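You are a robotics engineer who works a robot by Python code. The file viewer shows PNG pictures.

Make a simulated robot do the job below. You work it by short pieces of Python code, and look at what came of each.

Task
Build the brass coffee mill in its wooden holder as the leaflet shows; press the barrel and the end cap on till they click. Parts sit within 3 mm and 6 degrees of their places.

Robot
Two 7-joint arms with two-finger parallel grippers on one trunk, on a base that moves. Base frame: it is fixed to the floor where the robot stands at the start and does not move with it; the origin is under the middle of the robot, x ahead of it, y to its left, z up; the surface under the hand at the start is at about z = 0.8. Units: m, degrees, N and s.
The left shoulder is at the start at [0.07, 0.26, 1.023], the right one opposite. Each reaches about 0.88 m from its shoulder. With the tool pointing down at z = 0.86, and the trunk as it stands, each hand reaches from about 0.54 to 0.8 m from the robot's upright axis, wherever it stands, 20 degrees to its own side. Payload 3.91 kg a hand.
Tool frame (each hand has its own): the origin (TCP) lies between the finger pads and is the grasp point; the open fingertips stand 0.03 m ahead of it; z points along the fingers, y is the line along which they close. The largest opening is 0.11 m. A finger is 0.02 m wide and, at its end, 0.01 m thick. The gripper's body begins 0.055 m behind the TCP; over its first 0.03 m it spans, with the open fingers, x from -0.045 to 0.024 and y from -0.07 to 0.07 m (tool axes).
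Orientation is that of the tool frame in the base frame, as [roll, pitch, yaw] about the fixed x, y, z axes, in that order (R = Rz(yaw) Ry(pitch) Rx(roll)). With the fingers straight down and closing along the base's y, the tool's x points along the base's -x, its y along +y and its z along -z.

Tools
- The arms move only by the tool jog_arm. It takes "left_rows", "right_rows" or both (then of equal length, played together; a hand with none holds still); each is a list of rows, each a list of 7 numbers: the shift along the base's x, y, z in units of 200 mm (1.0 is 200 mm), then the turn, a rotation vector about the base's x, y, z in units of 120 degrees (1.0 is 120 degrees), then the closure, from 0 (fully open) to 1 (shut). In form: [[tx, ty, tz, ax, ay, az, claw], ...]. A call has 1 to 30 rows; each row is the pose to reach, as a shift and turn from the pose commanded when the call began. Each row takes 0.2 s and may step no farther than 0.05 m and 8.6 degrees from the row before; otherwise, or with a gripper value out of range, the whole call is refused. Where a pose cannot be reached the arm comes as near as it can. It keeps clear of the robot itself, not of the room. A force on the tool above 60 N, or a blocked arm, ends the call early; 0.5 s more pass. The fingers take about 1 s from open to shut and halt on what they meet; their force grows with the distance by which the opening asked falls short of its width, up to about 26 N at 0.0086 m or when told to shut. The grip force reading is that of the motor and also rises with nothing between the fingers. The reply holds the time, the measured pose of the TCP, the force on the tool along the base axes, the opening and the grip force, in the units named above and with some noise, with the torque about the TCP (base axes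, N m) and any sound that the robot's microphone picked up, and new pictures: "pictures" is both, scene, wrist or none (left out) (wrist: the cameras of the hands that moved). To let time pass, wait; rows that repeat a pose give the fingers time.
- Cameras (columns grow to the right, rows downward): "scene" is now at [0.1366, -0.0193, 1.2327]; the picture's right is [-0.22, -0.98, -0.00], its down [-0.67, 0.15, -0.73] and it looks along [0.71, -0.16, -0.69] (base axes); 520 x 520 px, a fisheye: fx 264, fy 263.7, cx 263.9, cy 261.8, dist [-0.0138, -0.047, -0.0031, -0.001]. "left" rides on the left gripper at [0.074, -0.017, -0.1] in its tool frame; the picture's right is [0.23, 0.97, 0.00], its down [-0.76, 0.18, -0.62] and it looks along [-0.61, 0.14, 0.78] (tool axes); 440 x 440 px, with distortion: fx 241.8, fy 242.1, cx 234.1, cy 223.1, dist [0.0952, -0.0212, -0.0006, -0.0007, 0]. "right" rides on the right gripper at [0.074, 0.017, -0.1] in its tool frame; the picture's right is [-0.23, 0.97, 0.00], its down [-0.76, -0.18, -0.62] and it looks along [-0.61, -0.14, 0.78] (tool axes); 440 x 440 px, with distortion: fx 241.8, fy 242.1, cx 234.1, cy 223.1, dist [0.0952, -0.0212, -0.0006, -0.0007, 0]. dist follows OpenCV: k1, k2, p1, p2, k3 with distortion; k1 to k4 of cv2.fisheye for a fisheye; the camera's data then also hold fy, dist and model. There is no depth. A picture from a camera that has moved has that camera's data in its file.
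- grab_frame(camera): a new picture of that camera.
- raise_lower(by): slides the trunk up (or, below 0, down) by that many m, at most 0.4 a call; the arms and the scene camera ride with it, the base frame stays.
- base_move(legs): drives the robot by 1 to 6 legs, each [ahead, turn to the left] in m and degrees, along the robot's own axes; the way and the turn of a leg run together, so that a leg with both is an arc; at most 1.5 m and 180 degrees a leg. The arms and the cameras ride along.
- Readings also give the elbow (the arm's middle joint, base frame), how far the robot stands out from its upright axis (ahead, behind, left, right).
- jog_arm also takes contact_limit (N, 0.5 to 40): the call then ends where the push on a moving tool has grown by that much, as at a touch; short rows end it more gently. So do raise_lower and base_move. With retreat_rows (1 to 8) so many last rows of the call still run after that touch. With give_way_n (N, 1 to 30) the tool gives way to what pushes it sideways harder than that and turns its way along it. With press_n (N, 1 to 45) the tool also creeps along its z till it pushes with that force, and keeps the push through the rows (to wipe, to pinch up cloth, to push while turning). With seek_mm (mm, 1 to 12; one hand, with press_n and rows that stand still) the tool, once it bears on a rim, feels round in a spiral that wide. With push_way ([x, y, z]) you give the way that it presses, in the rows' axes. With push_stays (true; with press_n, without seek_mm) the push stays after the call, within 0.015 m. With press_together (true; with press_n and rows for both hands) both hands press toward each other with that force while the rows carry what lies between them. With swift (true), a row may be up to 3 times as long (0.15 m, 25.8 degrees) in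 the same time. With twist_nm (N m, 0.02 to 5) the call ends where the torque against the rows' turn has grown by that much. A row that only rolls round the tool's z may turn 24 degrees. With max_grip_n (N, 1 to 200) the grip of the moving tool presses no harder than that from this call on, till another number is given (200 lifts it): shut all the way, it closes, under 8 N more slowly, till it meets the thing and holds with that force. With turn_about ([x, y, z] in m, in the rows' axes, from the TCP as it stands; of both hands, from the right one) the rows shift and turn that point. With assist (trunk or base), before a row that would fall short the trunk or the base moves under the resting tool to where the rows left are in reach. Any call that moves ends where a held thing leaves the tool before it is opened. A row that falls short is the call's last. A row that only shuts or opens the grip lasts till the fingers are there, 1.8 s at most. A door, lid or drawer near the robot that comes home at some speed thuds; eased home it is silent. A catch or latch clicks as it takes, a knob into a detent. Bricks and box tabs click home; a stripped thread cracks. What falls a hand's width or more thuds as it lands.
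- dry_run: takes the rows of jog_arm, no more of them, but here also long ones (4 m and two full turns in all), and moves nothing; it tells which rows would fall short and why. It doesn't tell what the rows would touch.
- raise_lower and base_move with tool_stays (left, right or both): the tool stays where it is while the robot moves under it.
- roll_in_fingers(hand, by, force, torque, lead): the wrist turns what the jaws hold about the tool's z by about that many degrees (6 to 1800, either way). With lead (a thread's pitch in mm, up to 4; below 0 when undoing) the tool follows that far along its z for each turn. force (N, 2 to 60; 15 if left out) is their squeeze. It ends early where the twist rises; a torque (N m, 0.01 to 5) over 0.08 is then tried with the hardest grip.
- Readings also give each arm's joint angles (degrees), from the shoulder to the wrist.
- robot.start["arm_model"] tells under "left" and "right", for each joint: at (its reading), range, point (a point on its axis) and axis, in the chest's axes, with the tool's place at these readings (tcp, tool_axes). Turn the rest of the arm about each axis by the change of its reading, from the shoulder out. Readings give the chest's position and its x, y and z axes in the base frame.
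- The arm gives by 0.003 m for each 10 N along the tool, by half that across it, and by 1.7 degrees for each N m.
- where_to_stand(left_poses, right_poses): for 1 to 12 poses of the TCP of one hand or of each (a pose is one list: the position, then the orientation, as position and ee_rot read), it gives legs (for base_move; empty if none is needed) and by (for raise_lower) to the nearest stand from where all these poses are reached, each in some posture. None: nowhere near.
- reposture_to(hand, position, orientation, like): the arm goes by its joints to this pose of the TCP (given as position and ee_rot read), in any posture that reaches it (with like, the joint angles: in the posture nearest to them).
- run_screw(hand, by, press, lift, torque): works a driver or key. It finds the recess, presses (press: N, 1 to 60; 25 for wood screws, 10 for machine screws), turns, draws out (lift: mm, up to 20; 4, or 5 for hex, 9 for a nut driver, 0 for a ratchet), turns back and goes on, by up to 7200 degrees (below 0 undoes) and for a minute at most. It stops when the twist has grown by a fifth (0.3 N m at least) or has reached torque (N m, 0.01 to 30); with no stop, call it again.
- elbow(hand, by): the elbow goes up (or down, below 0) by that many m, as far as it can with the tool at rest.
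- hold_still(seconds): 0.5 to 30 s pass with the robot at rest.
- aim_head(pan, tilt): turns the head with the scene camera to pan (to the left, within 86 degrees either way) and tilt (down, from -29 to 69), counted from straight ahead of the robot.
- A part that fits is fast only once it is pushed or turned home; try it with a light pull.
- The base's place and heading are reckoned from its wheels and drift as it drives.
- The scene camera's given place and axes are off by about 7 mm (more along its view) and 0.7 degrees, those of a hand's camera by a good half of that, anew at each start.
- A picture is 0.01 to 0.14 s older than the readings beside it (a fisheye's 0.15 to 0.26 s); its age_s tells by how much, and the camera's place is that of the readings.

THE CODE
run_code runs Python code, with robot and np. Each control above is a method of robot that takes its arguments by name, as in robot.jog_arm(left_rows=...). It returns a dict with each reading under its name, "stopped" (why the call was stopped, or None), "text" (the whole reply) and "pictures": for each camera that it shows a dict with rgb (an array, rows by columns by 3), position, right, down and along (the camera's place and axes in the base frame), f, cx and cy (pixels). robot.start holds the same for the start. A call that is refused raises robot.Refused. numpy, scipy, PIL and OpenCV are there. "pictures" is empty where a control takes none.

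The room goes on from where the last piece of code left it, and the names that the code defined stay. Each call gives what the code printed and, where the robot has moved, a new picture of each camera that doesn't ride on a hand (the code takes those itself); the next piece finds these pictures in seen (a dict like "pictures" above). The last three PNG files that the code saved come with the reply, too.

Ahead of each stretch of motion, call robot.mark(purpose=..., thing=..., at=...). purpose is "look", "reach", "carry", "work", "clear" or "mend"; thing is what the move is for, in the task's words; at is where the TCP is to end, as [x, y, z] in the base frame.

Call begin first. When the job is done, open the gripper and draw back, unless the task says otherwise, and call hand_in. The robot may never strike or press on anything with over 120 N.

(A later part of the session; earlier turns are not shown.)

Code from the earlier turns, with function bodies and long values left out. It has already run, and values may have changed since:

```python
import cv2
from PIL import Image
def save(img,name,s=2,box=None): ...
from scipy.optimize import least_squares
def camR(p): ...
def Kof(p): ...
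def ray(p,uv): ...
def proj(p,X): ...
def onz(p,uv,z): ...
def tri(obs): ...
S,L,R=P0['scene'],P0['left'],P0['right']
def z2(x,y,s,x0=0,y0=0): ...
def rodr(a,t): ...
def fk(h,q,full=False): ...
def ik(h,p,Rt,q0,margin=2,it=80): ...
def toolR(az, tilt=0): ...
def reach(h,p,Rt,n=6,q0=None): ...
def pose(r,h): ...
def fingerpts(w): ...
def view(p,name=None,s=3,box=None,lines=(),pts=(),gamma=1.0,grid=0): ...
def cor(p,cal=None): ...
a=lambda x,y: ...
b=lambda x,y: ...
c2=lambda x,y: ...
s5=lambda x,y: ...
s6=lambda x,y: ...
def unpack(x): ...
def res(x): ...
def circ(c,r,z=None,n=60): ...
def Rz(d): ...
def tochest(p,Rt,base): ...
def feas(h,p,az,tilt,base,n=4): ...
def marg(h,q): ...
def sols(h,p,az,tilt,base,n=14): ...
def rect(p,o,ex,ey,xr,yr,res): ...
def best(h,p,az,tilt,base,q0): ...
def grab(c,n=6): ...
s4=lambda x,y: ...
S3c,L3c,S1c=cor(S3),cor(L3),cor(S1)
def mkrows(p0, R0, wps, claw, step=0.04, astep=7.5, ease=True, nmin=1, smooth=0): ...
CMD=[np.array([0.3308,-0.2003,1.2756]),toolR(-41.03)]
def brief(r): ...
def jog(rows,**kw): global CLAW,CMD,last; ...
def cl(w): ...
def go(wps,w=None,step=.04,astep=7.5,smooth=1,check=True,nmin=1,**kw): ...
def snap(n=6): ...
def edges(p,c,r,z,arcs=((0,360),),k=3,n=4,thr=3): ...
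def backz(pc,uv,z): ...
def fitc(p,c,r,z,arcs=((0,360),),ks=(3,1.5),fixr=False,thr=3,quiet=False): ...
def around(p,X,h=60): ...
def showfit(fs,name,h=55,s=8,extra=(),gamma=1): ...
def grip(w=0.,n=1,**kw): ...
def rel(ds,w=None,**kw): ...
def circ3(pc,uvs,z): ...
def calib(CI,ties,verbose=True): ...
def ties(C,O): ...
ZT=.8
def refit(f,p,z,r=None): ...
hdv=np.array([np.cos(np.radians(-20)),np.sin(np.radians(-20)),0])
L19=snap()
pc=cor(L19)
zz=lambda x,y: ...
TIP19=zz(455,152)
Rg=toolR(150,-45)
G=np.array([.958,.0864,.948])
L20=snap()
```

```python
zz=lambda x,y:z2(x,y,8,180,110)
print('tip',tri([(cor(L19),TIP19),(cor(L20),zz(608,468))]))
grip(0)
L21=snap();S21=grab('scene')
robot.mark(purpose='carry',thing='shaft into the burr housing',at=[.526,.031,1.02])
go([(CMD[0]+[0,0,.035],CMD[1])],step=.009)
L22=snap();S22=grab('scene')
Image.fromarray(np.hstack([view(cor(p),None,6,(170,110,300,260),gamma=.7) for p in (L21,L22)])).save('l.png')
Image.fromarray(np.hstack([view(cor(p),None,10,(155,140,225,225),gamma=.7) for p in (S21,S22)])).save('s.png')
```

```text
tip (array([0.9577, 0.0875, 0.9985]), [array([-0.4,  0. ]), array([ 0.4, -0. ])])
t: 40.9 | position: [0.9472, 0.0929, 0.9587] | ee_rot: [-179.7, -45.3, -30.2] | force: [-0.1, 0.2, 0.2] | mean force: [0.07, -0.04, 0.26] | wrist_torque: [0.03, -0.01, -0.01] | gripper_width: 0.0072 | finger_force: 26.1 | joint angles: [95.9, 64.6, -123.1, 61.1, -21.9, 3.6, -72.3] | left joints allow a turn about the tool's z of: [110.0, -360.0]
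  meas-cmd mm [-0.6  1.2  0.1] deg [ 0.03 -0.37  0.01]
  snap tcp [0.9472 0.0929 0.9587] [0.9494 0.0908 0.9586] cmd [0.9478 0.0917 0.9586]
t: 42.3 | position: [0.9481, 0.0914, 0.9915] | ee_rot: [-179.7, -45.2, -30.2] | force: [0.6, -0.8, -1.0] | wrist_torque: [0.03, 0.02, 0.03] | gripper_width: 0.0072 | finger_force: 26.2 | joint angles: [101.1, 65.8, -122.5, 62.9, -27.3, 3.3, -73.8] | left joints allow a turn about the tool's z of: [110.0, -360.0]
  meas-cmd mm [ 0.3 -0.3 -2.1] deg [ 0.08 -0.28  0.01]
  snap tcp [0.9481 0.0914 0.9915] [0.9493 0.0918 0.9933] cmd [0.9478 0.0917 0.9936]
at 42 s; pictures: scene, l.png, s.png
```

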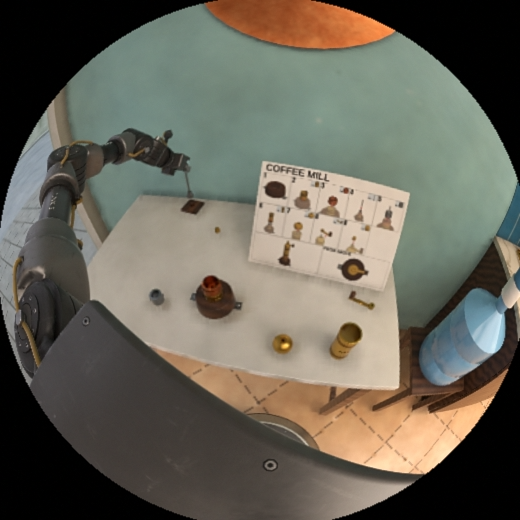

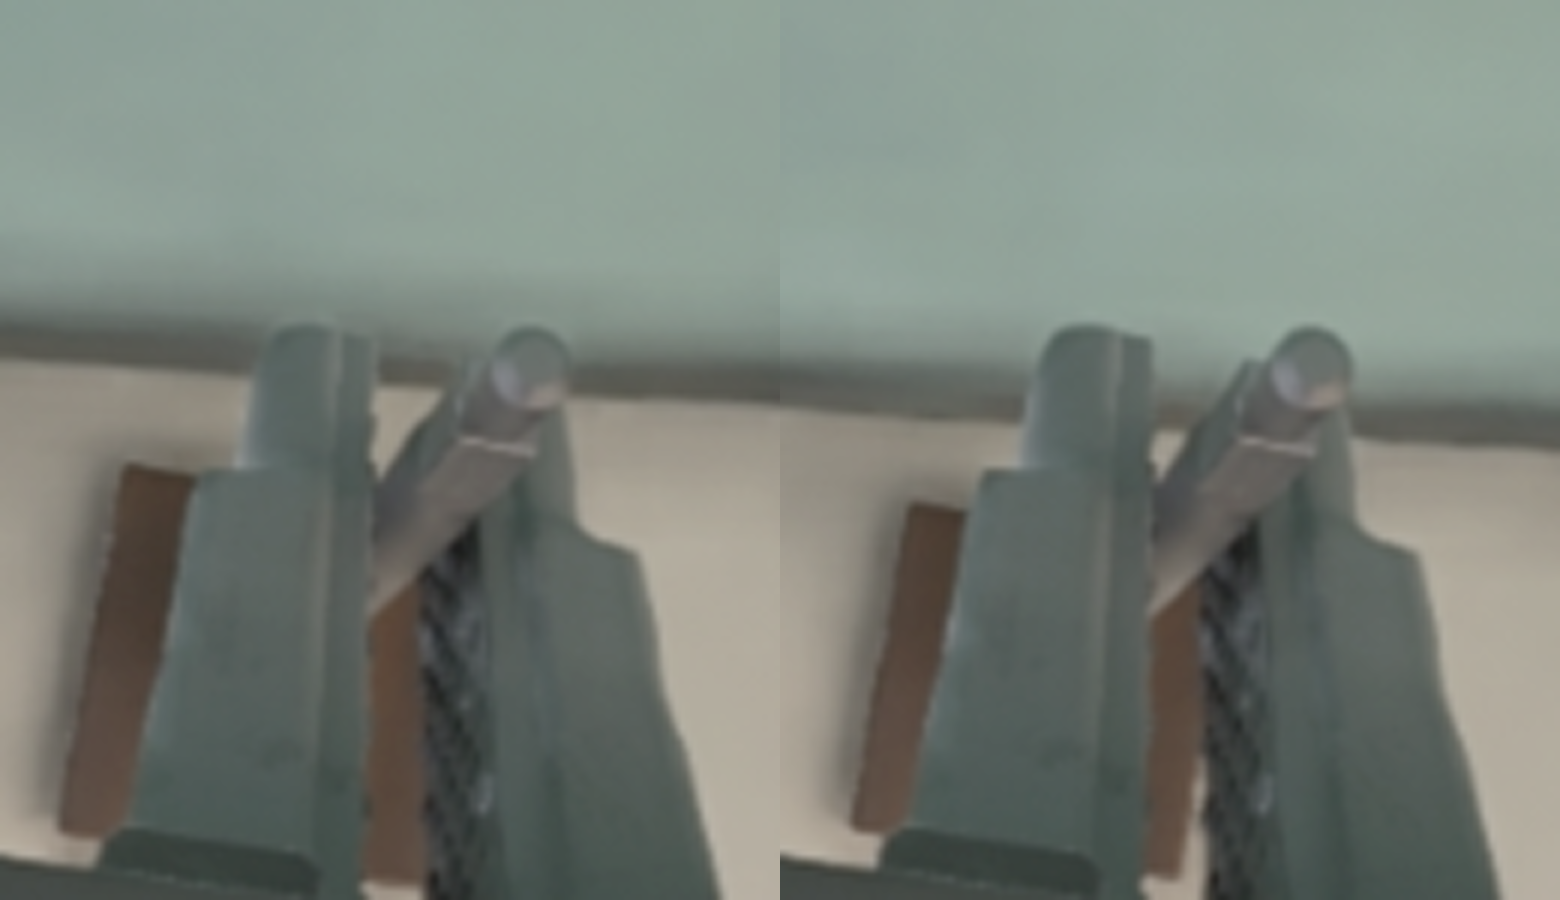

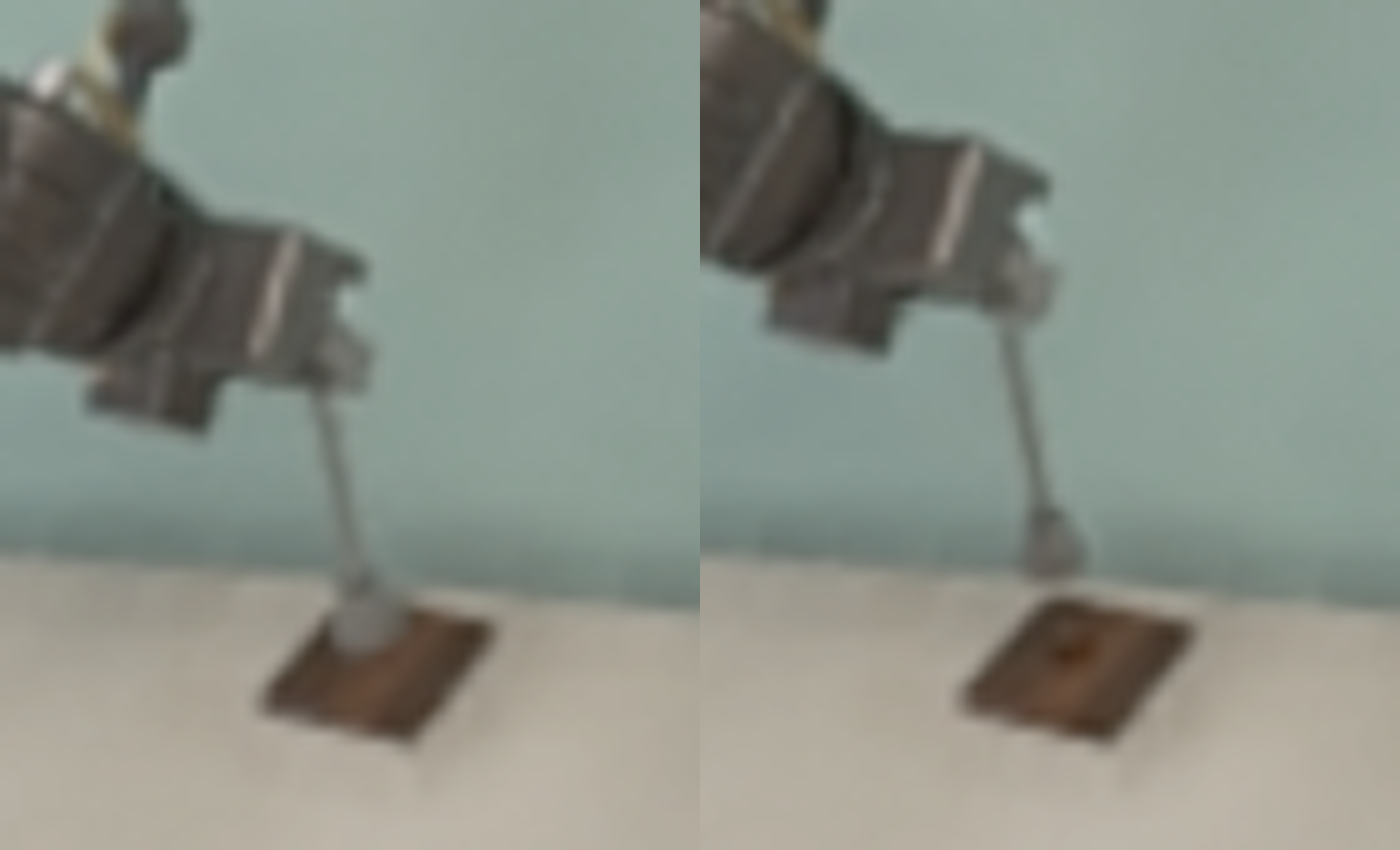

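```python
tp=(L20['T'][0]+L21['T'][0])/2;Rp=L21['T'][1]
SB=Rp.T@(np.array([.958,.086,.81])-tp);ST=Rp.T@(onz(cor(L21),(258.7,169.9),.9985)-tp);print(SB,ST)
SB[1]=0
AX=np.array([.5226,.0217])
Rh=toolR(68.3,-45);tgt=np.r_[AX,.915]-Rh@SB;print(tgt)
go([((.88,.085,1.07),toolR(138,-45)),(tgt,Rh)],step=.03,astep=6)
L23=snap();S23=grab('scene');t,Rt=L23['T'];print('bottom',t+Rt@SB,'top',t+Rt@ST)
view(cor(L23),'l.png',6,(150,140,300,290),[circ(AX,.0497,.8373),circ(AX,.025,.8853),np.array([t+Rt@SB,t+Rt@ST])],gamma=.7)
view(cor(S23),'s.png',9,(160,200,260,325),[circ(AX,.0497,.8373),circ(AX,.022,.893),np.array([t+Rt@SB,t+Rt@ST])],gamma=.7)
```

```text
[-0.0979  0.0008  0.1126] [ 0.0352 -0.0004 -0.0209]
[0.5265 0.0314 1.0638]
t: 46.1 | position: [0.5263, 0.0315, 1.0623] | ee_rot: [-179.6, -44.9, -111.9] | force: [-0.4, 0.4, -1.3] | wrist_torque: [-0.01, -0.04, -0.01] | gripper_width: 0.0072 | finger_force: 26.0 | joint angles: [116.9, 92.4, -108.0, 129.9, -56.1, 26.2, -111.6] | left joints allow a turn about the tool's z of: [60.0, -280.0]
  meas-cmd mm [-0.2  0.1 -1.5] deg [-0.01 -0.3   0.08]
  snap tcp [0.5263 0.0315 1.0623] [0.5267 0.0311 1.0637] cmd [0.5265 0.0314 1.0638]
bottom [0.5233 0.0213 0.9142] top [0.5229 0.0218 1.1027]
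at 46 s; pictures: scene, l.png, s.png
```

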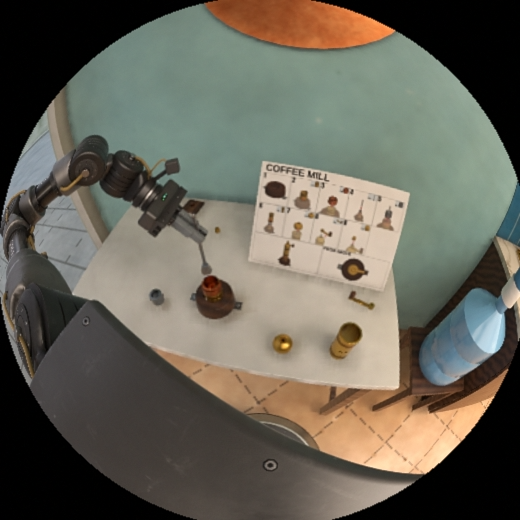

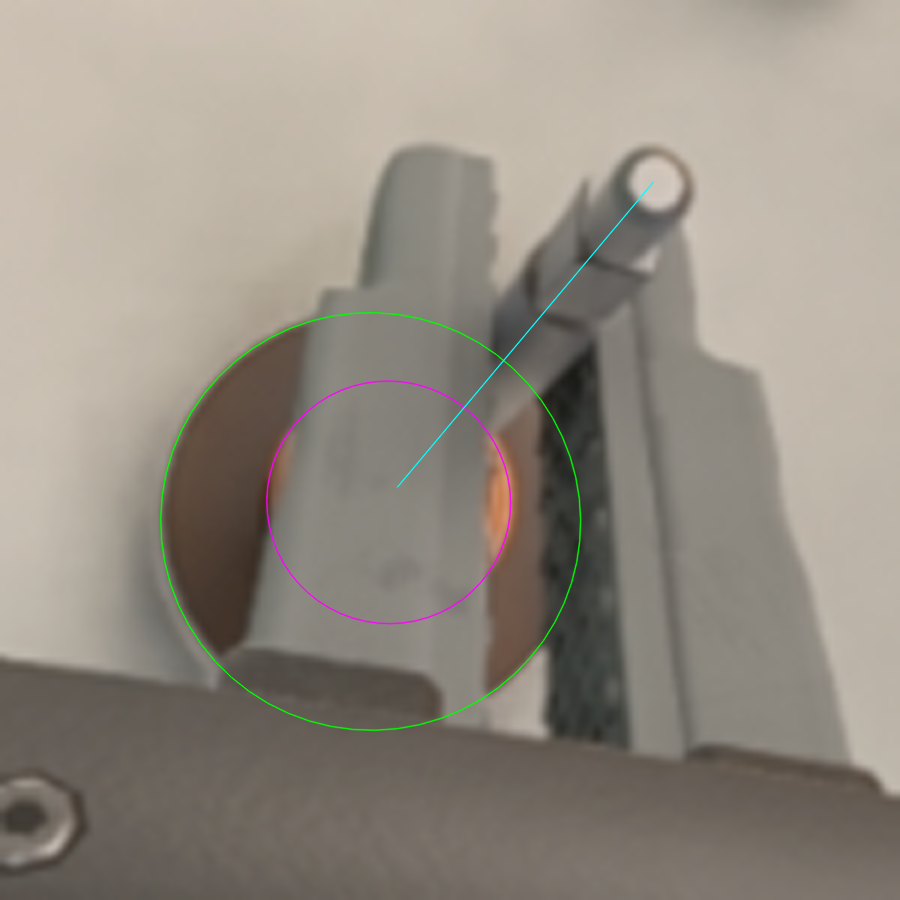

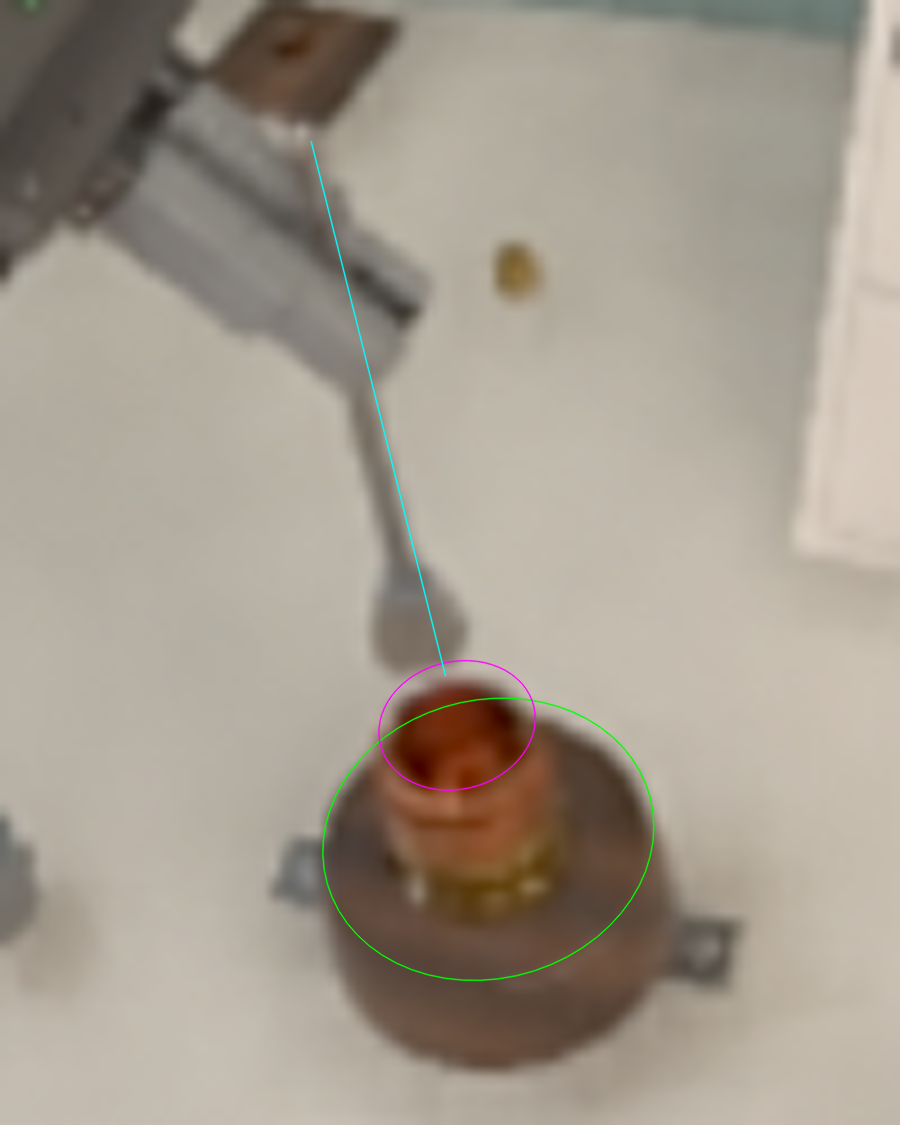

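```python
pc=cor(L23)
def arcs_of(p,c,r,z,test):
    ts=np.arange(0,360,2);u=proj(cor(p),np.c_[c[0]+r*np.cos(np.radians(ts)),c[1]+r*np.sin(np.radians(ts)),np.full(len(ts),z)])
    return [(a,a+1) for a,uv in zip(ts,u) if test(*uv)]
vis=lambda u,v:(u<197 and v<244) or (233<u<239.5 and 225<v<259)
h9=fitc(L23,AX,.0497,.8373,arcs_of(L23,AX,.0497,.8373,vis),ks=(2,1),fixr=True)
showfit([h9],'l.png',50,9,gamma=.7)
S23=grab('scene',20)
def strip(p,c,z0,z1,w=.04,res=.0002):
    pc=cor(p);d=np.r_[c,0]-pc['position'];d[2]=0;d/=np.linalg.norm(d);exx=np.array([d[1],-d[0],0])
    q=dict(pc);q['rgb']=p['f32'];return rect(q,np.r_[c,0],exx,np.array([0,0,1.]),(-w,w),(z0,z1),res),exx
im,exx=strip(S23,AX,.82,1.12,res=.00025);print(exx)
im=np.clip((im-60)*1.8,0,255).astype(np.uint8);im2=im.copy();im2[:,160]=(0,255,0);im2[:,[60,260]]=(0,255,255);im2[:,[103,217]]=(255,255,0)
Image.fromarray(np.hstack([im,im2])).save('s.png')
```

```text
circle [0.522  0.0214] r 0.0497 z 0.8373 n 56 mad 0.13mm
[ 0.161  -0.9869  0.    ]
at 46 s; pictures: l.png, s.png
```

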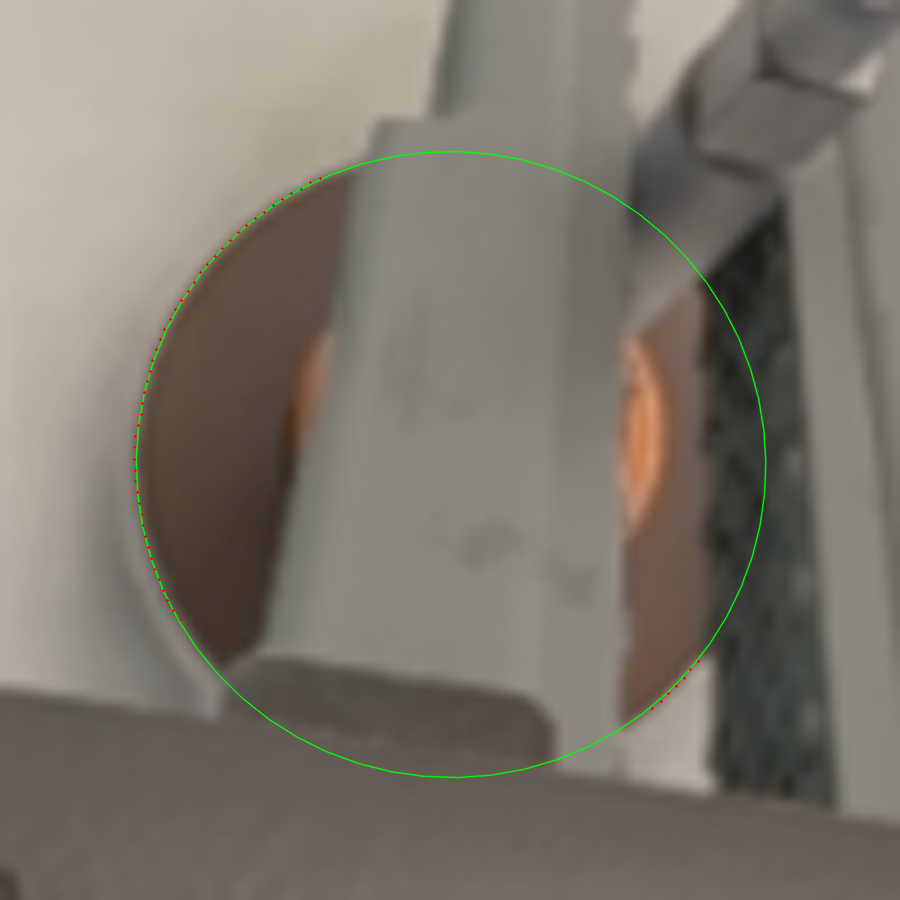

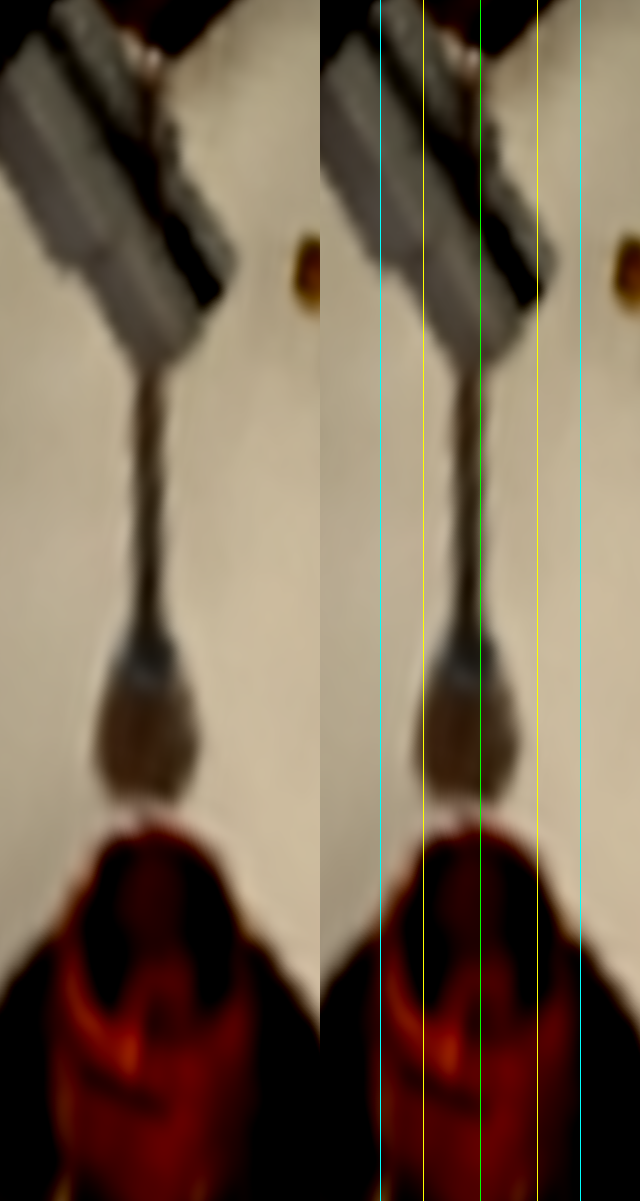

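```python
tgt=CMD[0]+[-.0002,-.0004,0];tgt[2]=1.031
go([(tgt,CMD[1])],step=.012)
L24=snap();S24=grab('scene',20);t,Rt=L24['T'];print('bottom',t+Rt@SB,'top',t+Rt@ST)
vis=lambda u,v:(u<197 and v<240) or (233<u<239.5 and 225<v<259)
h10=fitc(L24,AX,.0497,.8373,arcs_of(L24,AX,.0497,.8373,vis),ks=(2,1),fixr=True)
vis2=lambda u,v:(u<197-(v-215)*.2) or (233<u<238.5 and v>211)
s10=fitc(L24,AX,.0248,.885,arcs_of(L24,AX,.0248,.885,vis2),ks=(1.5,1),fixr=True)
showfit([h10,s10],'l.png',50,9,gamma=.7)
def showstrip(p,c,z0,z1,name='s.png'):
    im,exx=strip(p,c,z0,z1,res=.000125)
    im=np.clip((im-20)*1.5,0,255).astype(np.uint8);im2=im.copy();im2[:,320]=(0,255,0);im2[:,[120,520]]=(0,255,255)
    Image.fromarray(cv2.resize(np.hstack([im,im2]),None,fx=1,fy=.65)).save(name)
showstrip(S24,AX,.8,.99)
```

```text
t: 47.3 | position: [0.5268, 0.0312, 1.029] | ee_rot: [-179.6, -45.0, -111.8] | force: [0.1, 0.5, -1.3] | wrist_torque: [0.02, 0.0, 0.0] | gripper_width: 0.0072 | finger_force: 26.0 | joint angles: [112.3, 92.3, -111.4, 129.1, -51.4, 22.7, -115.4] | left joints allow a turn about the tool's z of: [50.0, -280.0]
  meas-cmd mm [ 0.5  0.2 -2. ] deg [-0.1  -0.26  0.18]
  snap tcp [0.5268 0.0312 1.029 ] [0.5263 0.0303 1.0311] cmd [0.5263 0.031  1.031 ]
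bottom [0.5235 0.0206 0.8813] top [0.523  0.0213 1.0698]
  circle [0.5225 0.0212] r 0.0497 z 0.8373 n 49 mad 0.11mm
  circle [0.5222 0.0207] r 0.0248 z 0.8850 n 42 mad 0.12mm
at 47 s; pictures: scene, l.png, s.png
```

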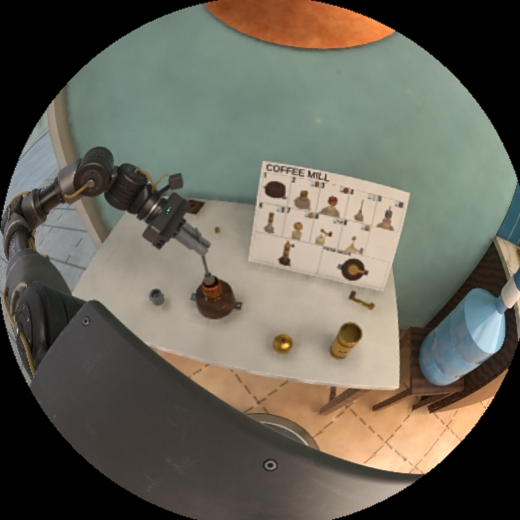

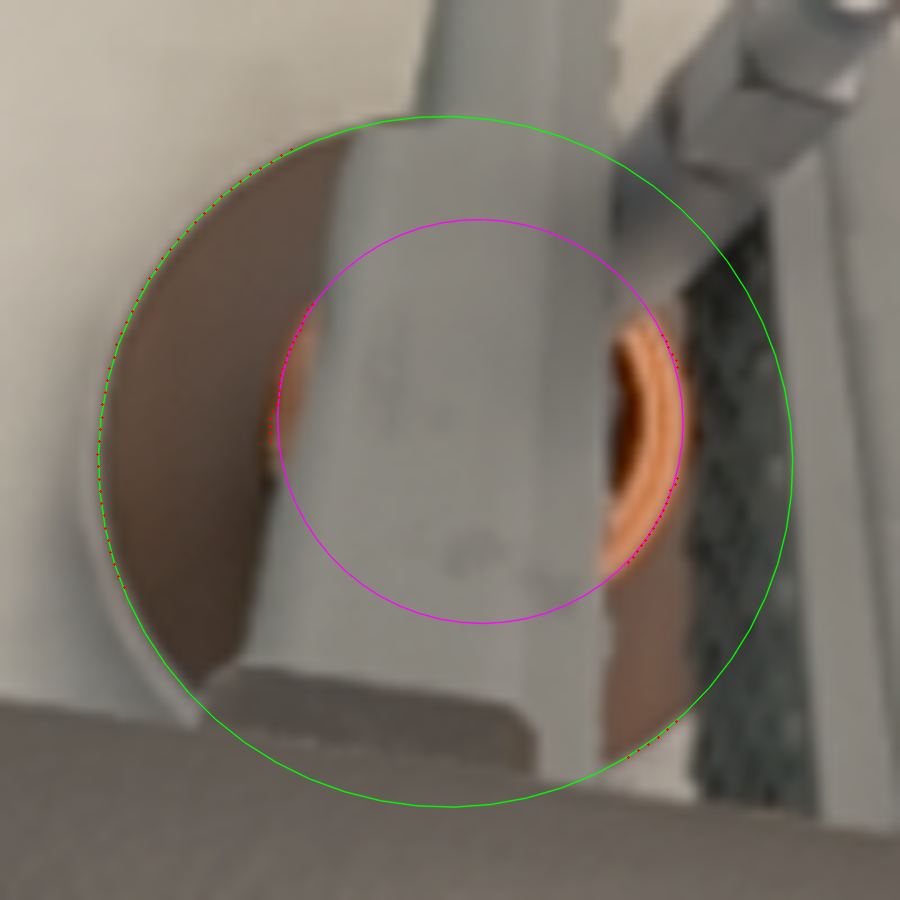

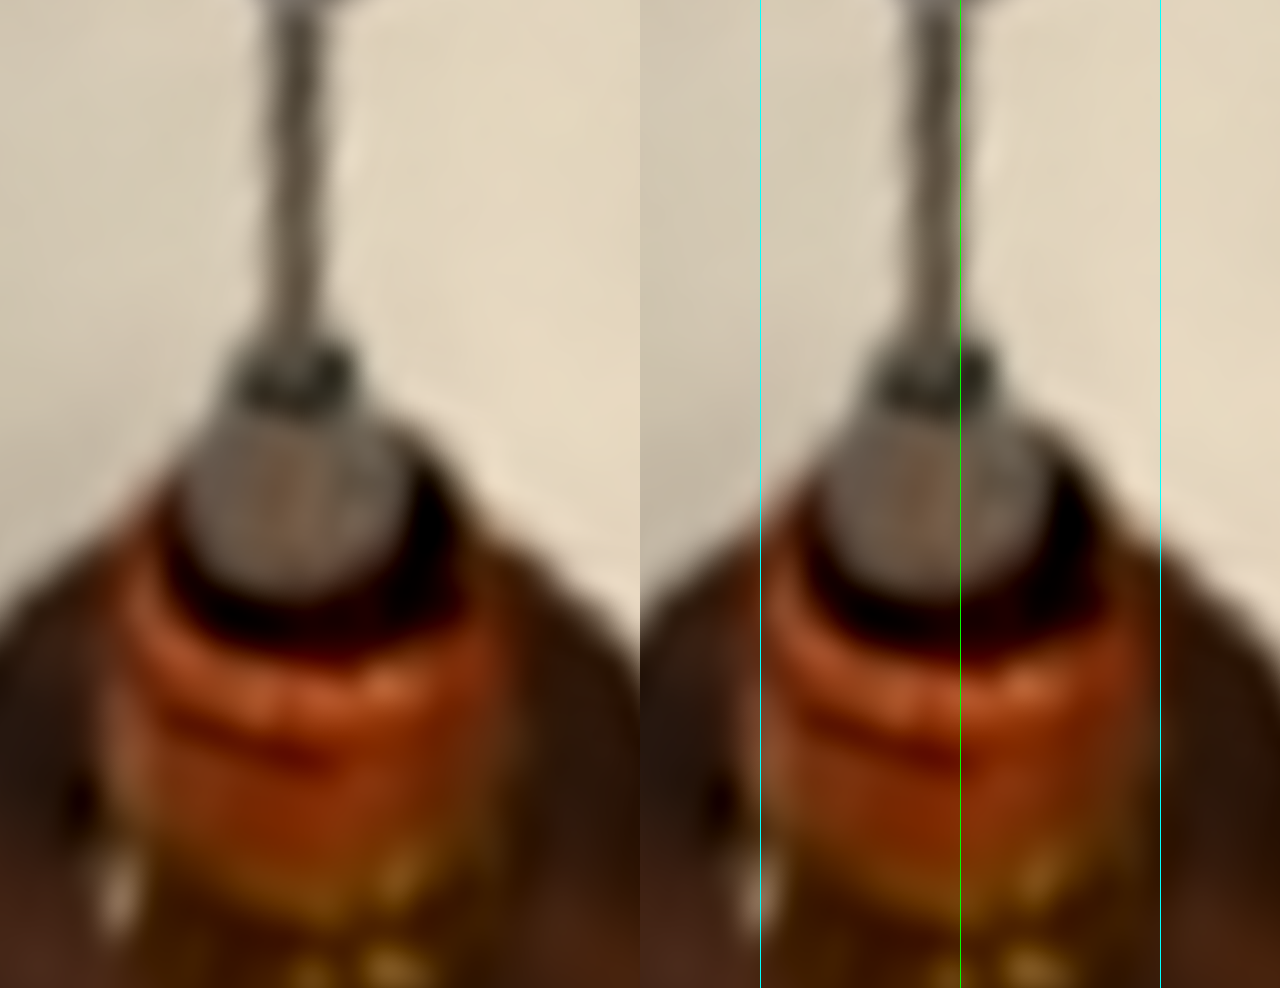

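```python
tgt=CMD[0]+[-.0009,-.0008,0]
go([(tgt+[0,0,-.001],CMD[1]),(tgt+[0,0,-.029],CMD[1])],step=.002,smooth=0,contact_limit=3.5)
L25=snap();S25=grab('scene',20);t,Rt=L25['T'];print('bottom',t+Rt@SB,'top',t+Rt@ST)
view(cor(L25),'l.png',6,(150,140,300,290),[circ(AX,.0497,.8373),circ(AX,.025,.8853),np.array([t+Rt@SB,t+Rt@ST])],gamma=.7)
showstrip(S25,AX,.8,.99)
```

```text
(cmd reset) stopped in row 16 (left hand): the force on the tool changed by as much as was asked; the commanded pose now lies on the row's line, as far along as the tool got
t: 50.9 | position: [0.5255, 0.03, 1.0056] | ee_rot: [-179.8, -45.2, -111.6] | force: [-1.1, -0.3, 1.1] | wrist_torque: [-0.1, 0.1, -0.01] | gripper_width: 0.0072 | finger_force: 25.9 | joint angles: [108.4, 91.7, -114.0, 128.1, -47.2, 20.3, -118.3] | left joints allow a turn about the tool's z of: [50.0, -290.0] | stopped in row 16 (left hand): the force on the tool changed by as much as was asked; the commanded pose now lies on the row's line, as far along as the tool got
  meas-cmd mm [0. 0. 0.] deg [0. 0. 0.]
  snap tcp [0.5255 0.03   1.0056] [0.5257 0.0301 1.006 ] cmd [0.5255 0.03   1.0056]
bottom [0.522  0.0197 0.857 ] top [0.5222 0.0207 1.0455]
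at 51 s; pictures: scene, l.png, s.png
```

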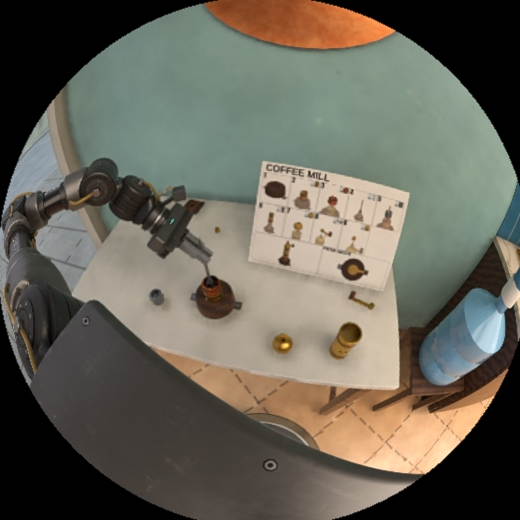

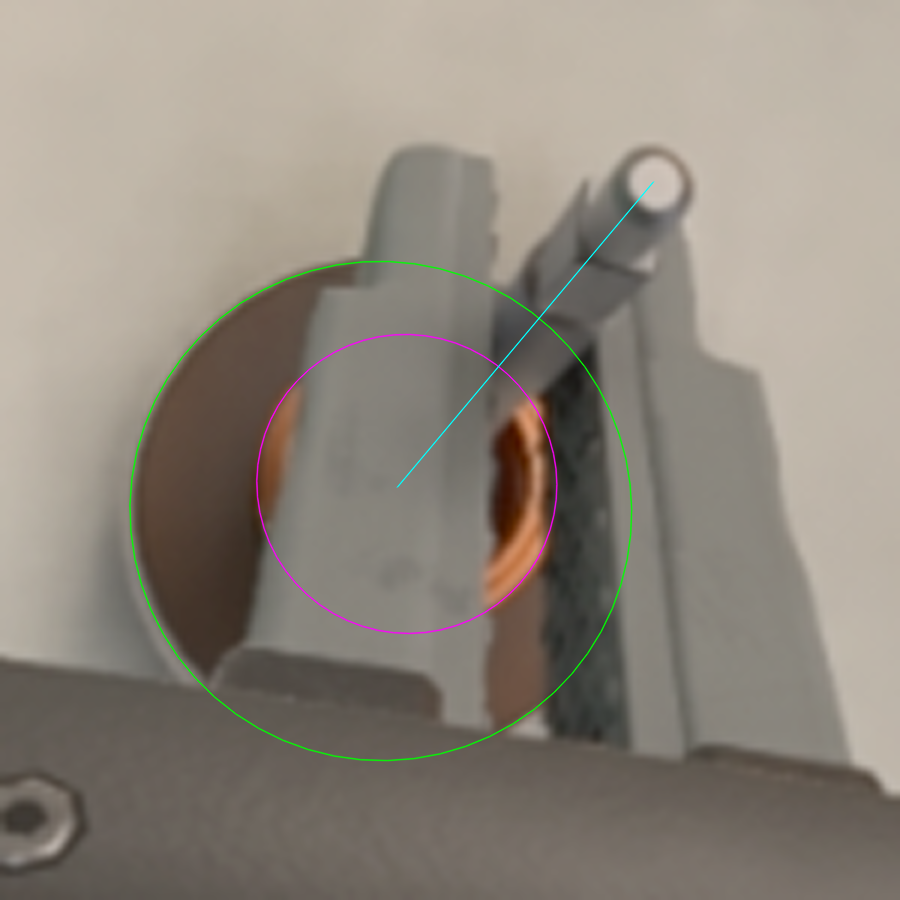

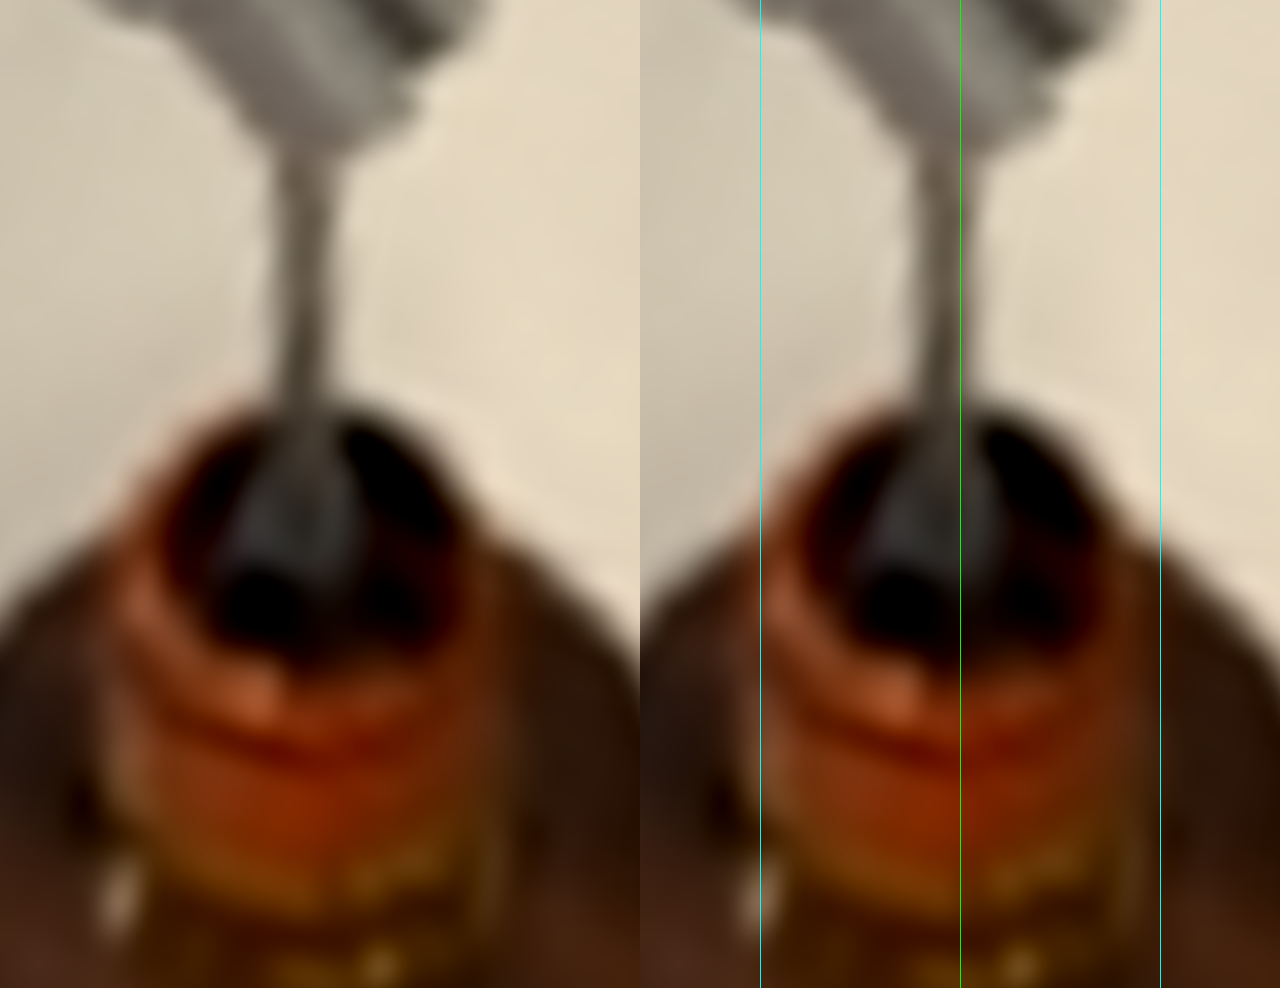

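```python
robot.mark(purpose='clear',thing='shaft',at=[.545,.08,1.0])
grip(.055)
L26=snap();S26=grab('scene',10);CMD[0]=(L25['T'][0]+L26['T'][0])/2
view(cor(L26),'l.png',8,(170,140,290,270),[circ(AX,.022,.893),circ(AX,.0143,.871),np.array([[*AX,.87],[*AX,1.0455]])],gamma=.6)
print('ring',onz(S3c,s4(181,654),.832))
view(cor(L),'l2.png',24,(270,194,304,230),gamma=.8)
```

```text
t: 51.9 | position: [0.526, 0.0323, 1.0045] | ee_rot: [-179.6, -45.1, -111.7] | force: [-0.2, -0.7, -0.8] | mean force: [-0.01, 0.14, 0.08] | wrist_torque: [0.0, -0.02, 0.02] | gripper_width: 0.0553 | finger_force: 0.2 | joint angles: [108.3, 91.9, -114.0, 127.9, -47.1, 20.5, -118.7] | left joints allow a turn about the tool's z of: [50.0, -290.0]
  meas-cmd mm [ 0.5  2.3 -1.1] deg [ 0.04 -0.17  0.04]
  snap tcp [0.526  0.0323 1.0045] [0.5262 0.0294 1.0051] cmd [0.5255 0.03   1.0056]
ring [0.5453 0.1896 0.832 ]
at 52 s; pictures: scene, l.png, l2.png
```

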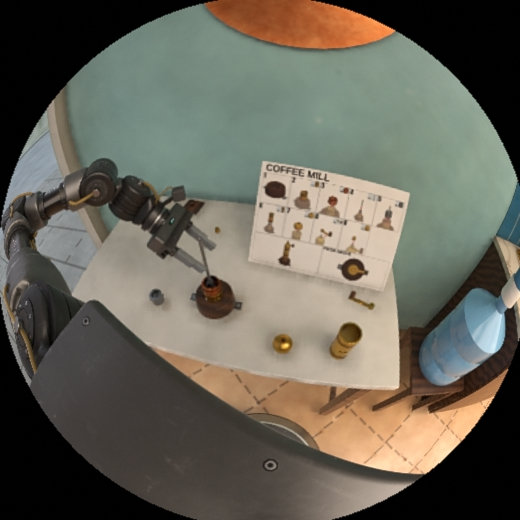

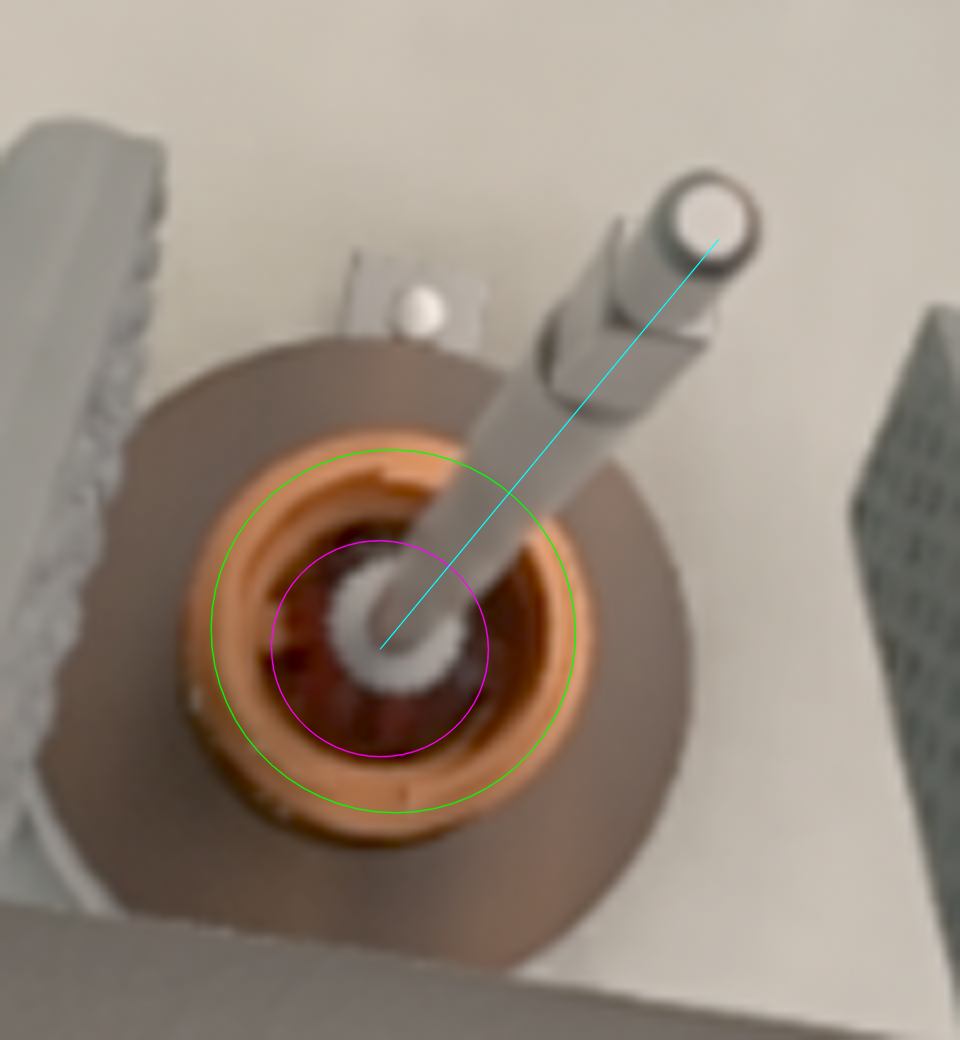

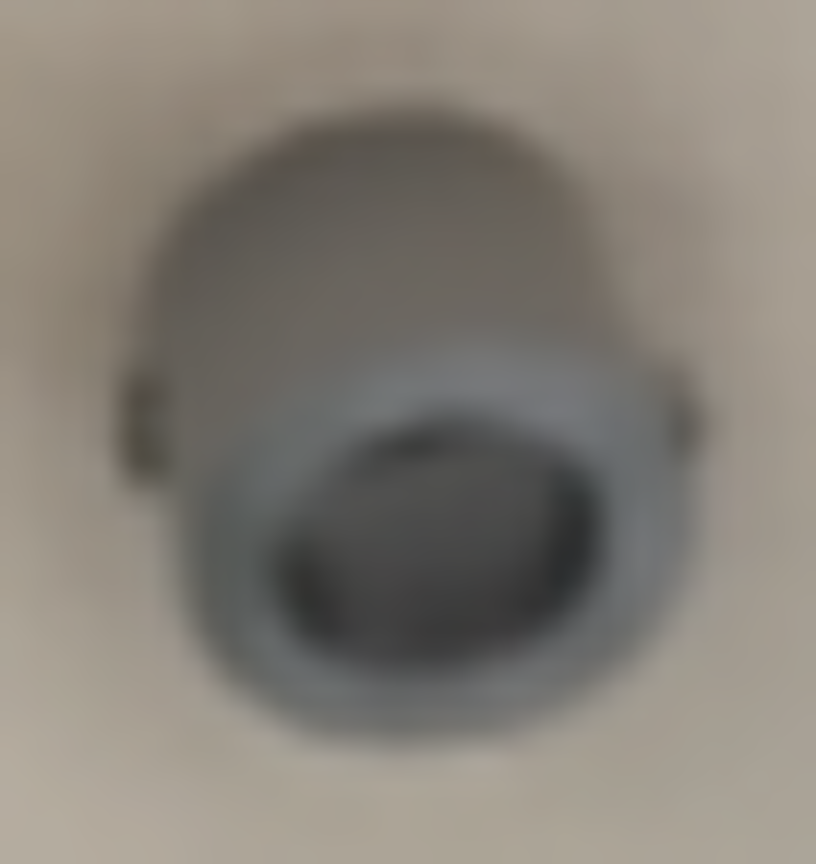

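```python
zz=lambda x,y:z2(x,y,24,270,194)
q=backz(cor(L),np.array([zz(135,430),zz(690,415)]),.819);print('lugs',np.degrees(np.arctan2(*(q[1]-q[0])[1::-1])),q.mean(0))
zz=lambda x,y:z2(x,y,8,170,140);TIP26=zz(709,221);print('tip',onz(cor(L26),TIP26,1.0455))
s26=fitc(L26,AX,.0248,.885,((150,360),),ks=(2,1))
robot.mark(purpose='reach',thing='ring burr',at=[.547,.205,.847])
Rg=toolR(99,-58);RC=np.array([.550,.187])
go([(CMD[0]+[.022,.055,0],toolR(72,-47)),((.547,.207,.895),Rg)],w=.058,step=.035)
L27=snap();S27=grab('scene',10)
view(cor(L27),'l.png',2,None,[circ(RC,.018,.832)])
view(cor(L27),'l2.png',10,around(L27,[*RC,.82],45),gamma=.7)
```

```text
lugs 104.64301300987142 [0.5454 0.1974 0.819 ]
tip [0.5228 0.0209 1.0455]
  circle [0.5222 0.0211] r 0.0249 z 0.8850 n 50 mad 0.09mm
t: 54.1 | position: [0.5459, 0.209, 0.8951] | ee_rot: [-179.4, -58.0, -81.5] | force: [-0.4, 0.6, 1.2] | wrist_torque: [-0.05, 0.05, 0.03] | gripper_width: 0.0581 | finger_force: 0.2 | joint angles: [108.8, 124.8, -132.3, 112.7, -33.0, 26.5, -139.7] | left joints allow a turn about the tool's z of: [30.0, -320.0]
  meas-cmd mm [-1.1  2.   0.1] deg [ 0.05 -0.31  0.01]
  snap tcp [0.5459 0.209  0.8951] [0.5453 0.2076 0.8967] cmd [0.547 0.207 0.895]
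at 54 s; pictures: scene, l.png, l2.png
```

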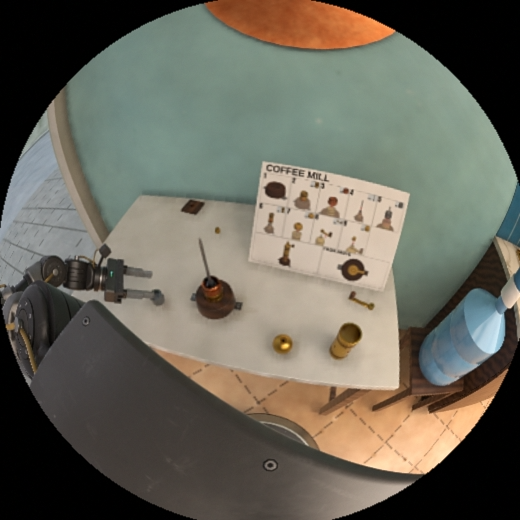

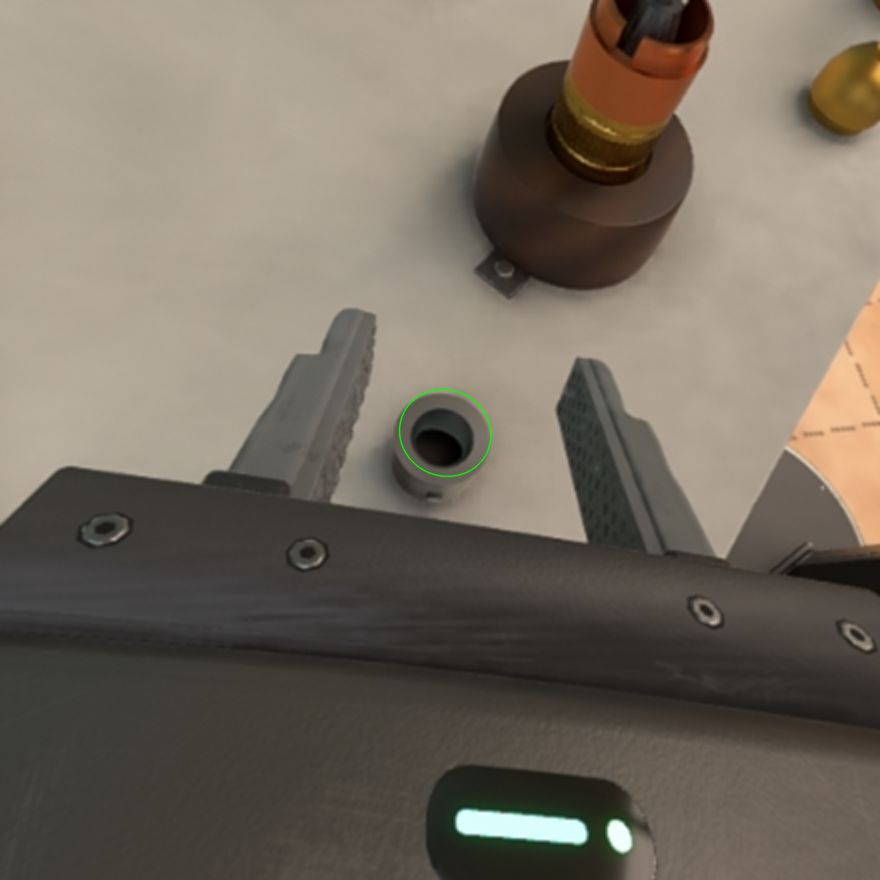

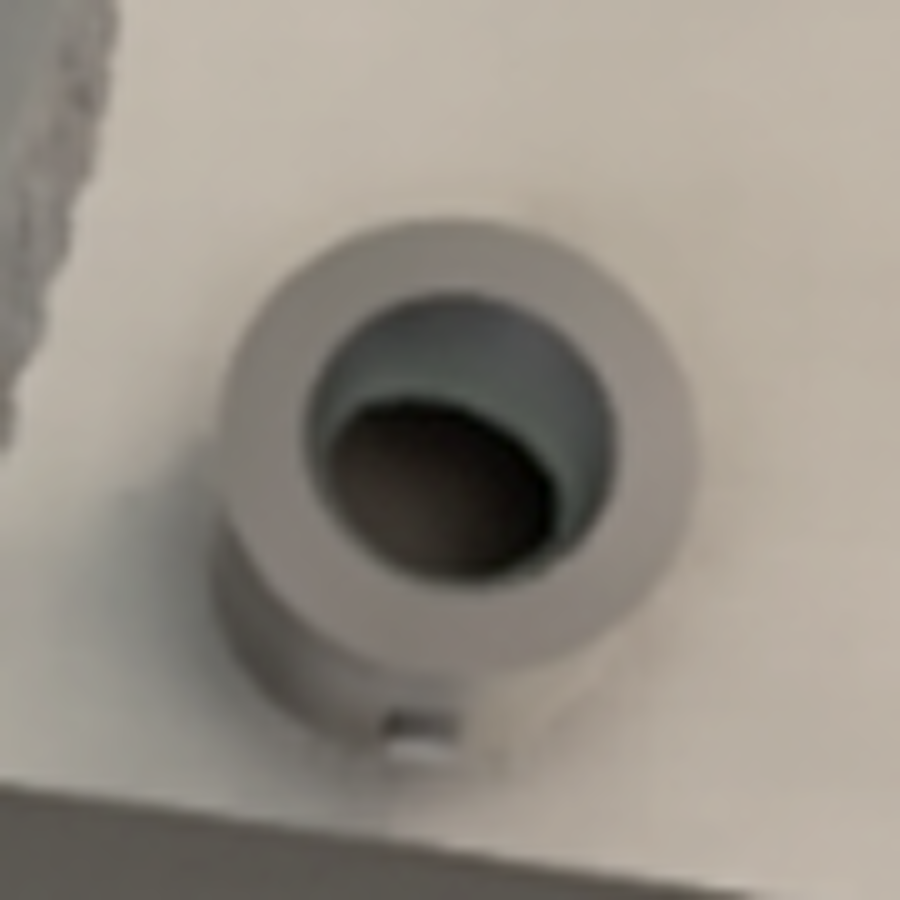

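```python
bx=around(L27,[*RC,.82],45);zz=lambda x,y:z2(x,y,10,*bx[:2]);pc=cor(L27)
c,r=circ3(pc,[zz(306,435),zz(618,445),zz(460,292),zz(462,590)],.832);ri=fitc(L27,c,r,.832,ks=(1,1))
ro=fitc(L27,ri['c'],.0188,.832,((170,380),),ks=(1.2,1),thr=1.5)
for z in (.828,.83,.834,.836): refit(ri,L27,z)
uv=[zz(212,590),zz(228,645),zz(270,700),zz(330,738)];Xe=backz(pc,np.array(uv),ZT)[:,:2]
print(least_squares(lambda x:np.linalg.norm(Xe-x,axis=1)-ro['r'],ri['c']).x)
for z in (.818,.822,.826):
    q=backz(pc,np.array([zz(422,708),zz(420,732),zz(418,762),zz(385,722),zz(458,722)]),z)[:,:2]-ri['c'];print(z,np.linalg.norm(q,axis=1),np.degrees(np.arctan2(q[:,1],q[:,0])))
view(pc,'l.png',7,(230,0,370,150),[circ(AX,.025,.8654),circ(AX,.025,.885),circ(AX,.022,.893),circ(AX,.0497,.8373)],gamma=.7)
view(pc,'l2.png',9,(265,0,365,100),gamma=.7)
```

```text
circle [0.5505 0.1898] r 0.0122 z 0.8320 n 90 mad 0.08mm
  circle [0.5505 0.19  ] r 0.0189 z 0.8320 n 53 mad 0.00mm
  refit [0.5504 0.1883] r 0.0125 z 0.8280
  refit [0.5505 0.189 ] r 0.0123 z 0.8300
  refit [0.5506 0.1905] r 0.0121 z 0.8340
  refit [0.5506 0.1913] r 0.0119 z 0.8360
[0.5503 0.1897]
0.818 [0.0184 0.0204 0.0228 0.02   0.0195] [102.2344 102.269  102.4049  94.0165 111.117 ]
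0.822 [0.0193 0.0213 0.0237 0.021  0.0203] [101.0964 101.2323 101.4654  93.4996 109.466 ]
0.826 [0.0203 0.0222 0.0245 0.0219 0.0212] [100.0656 100.281  100.5919  93.0277 107.9501]
at 54 s; pictures: l.png, l2.png
```

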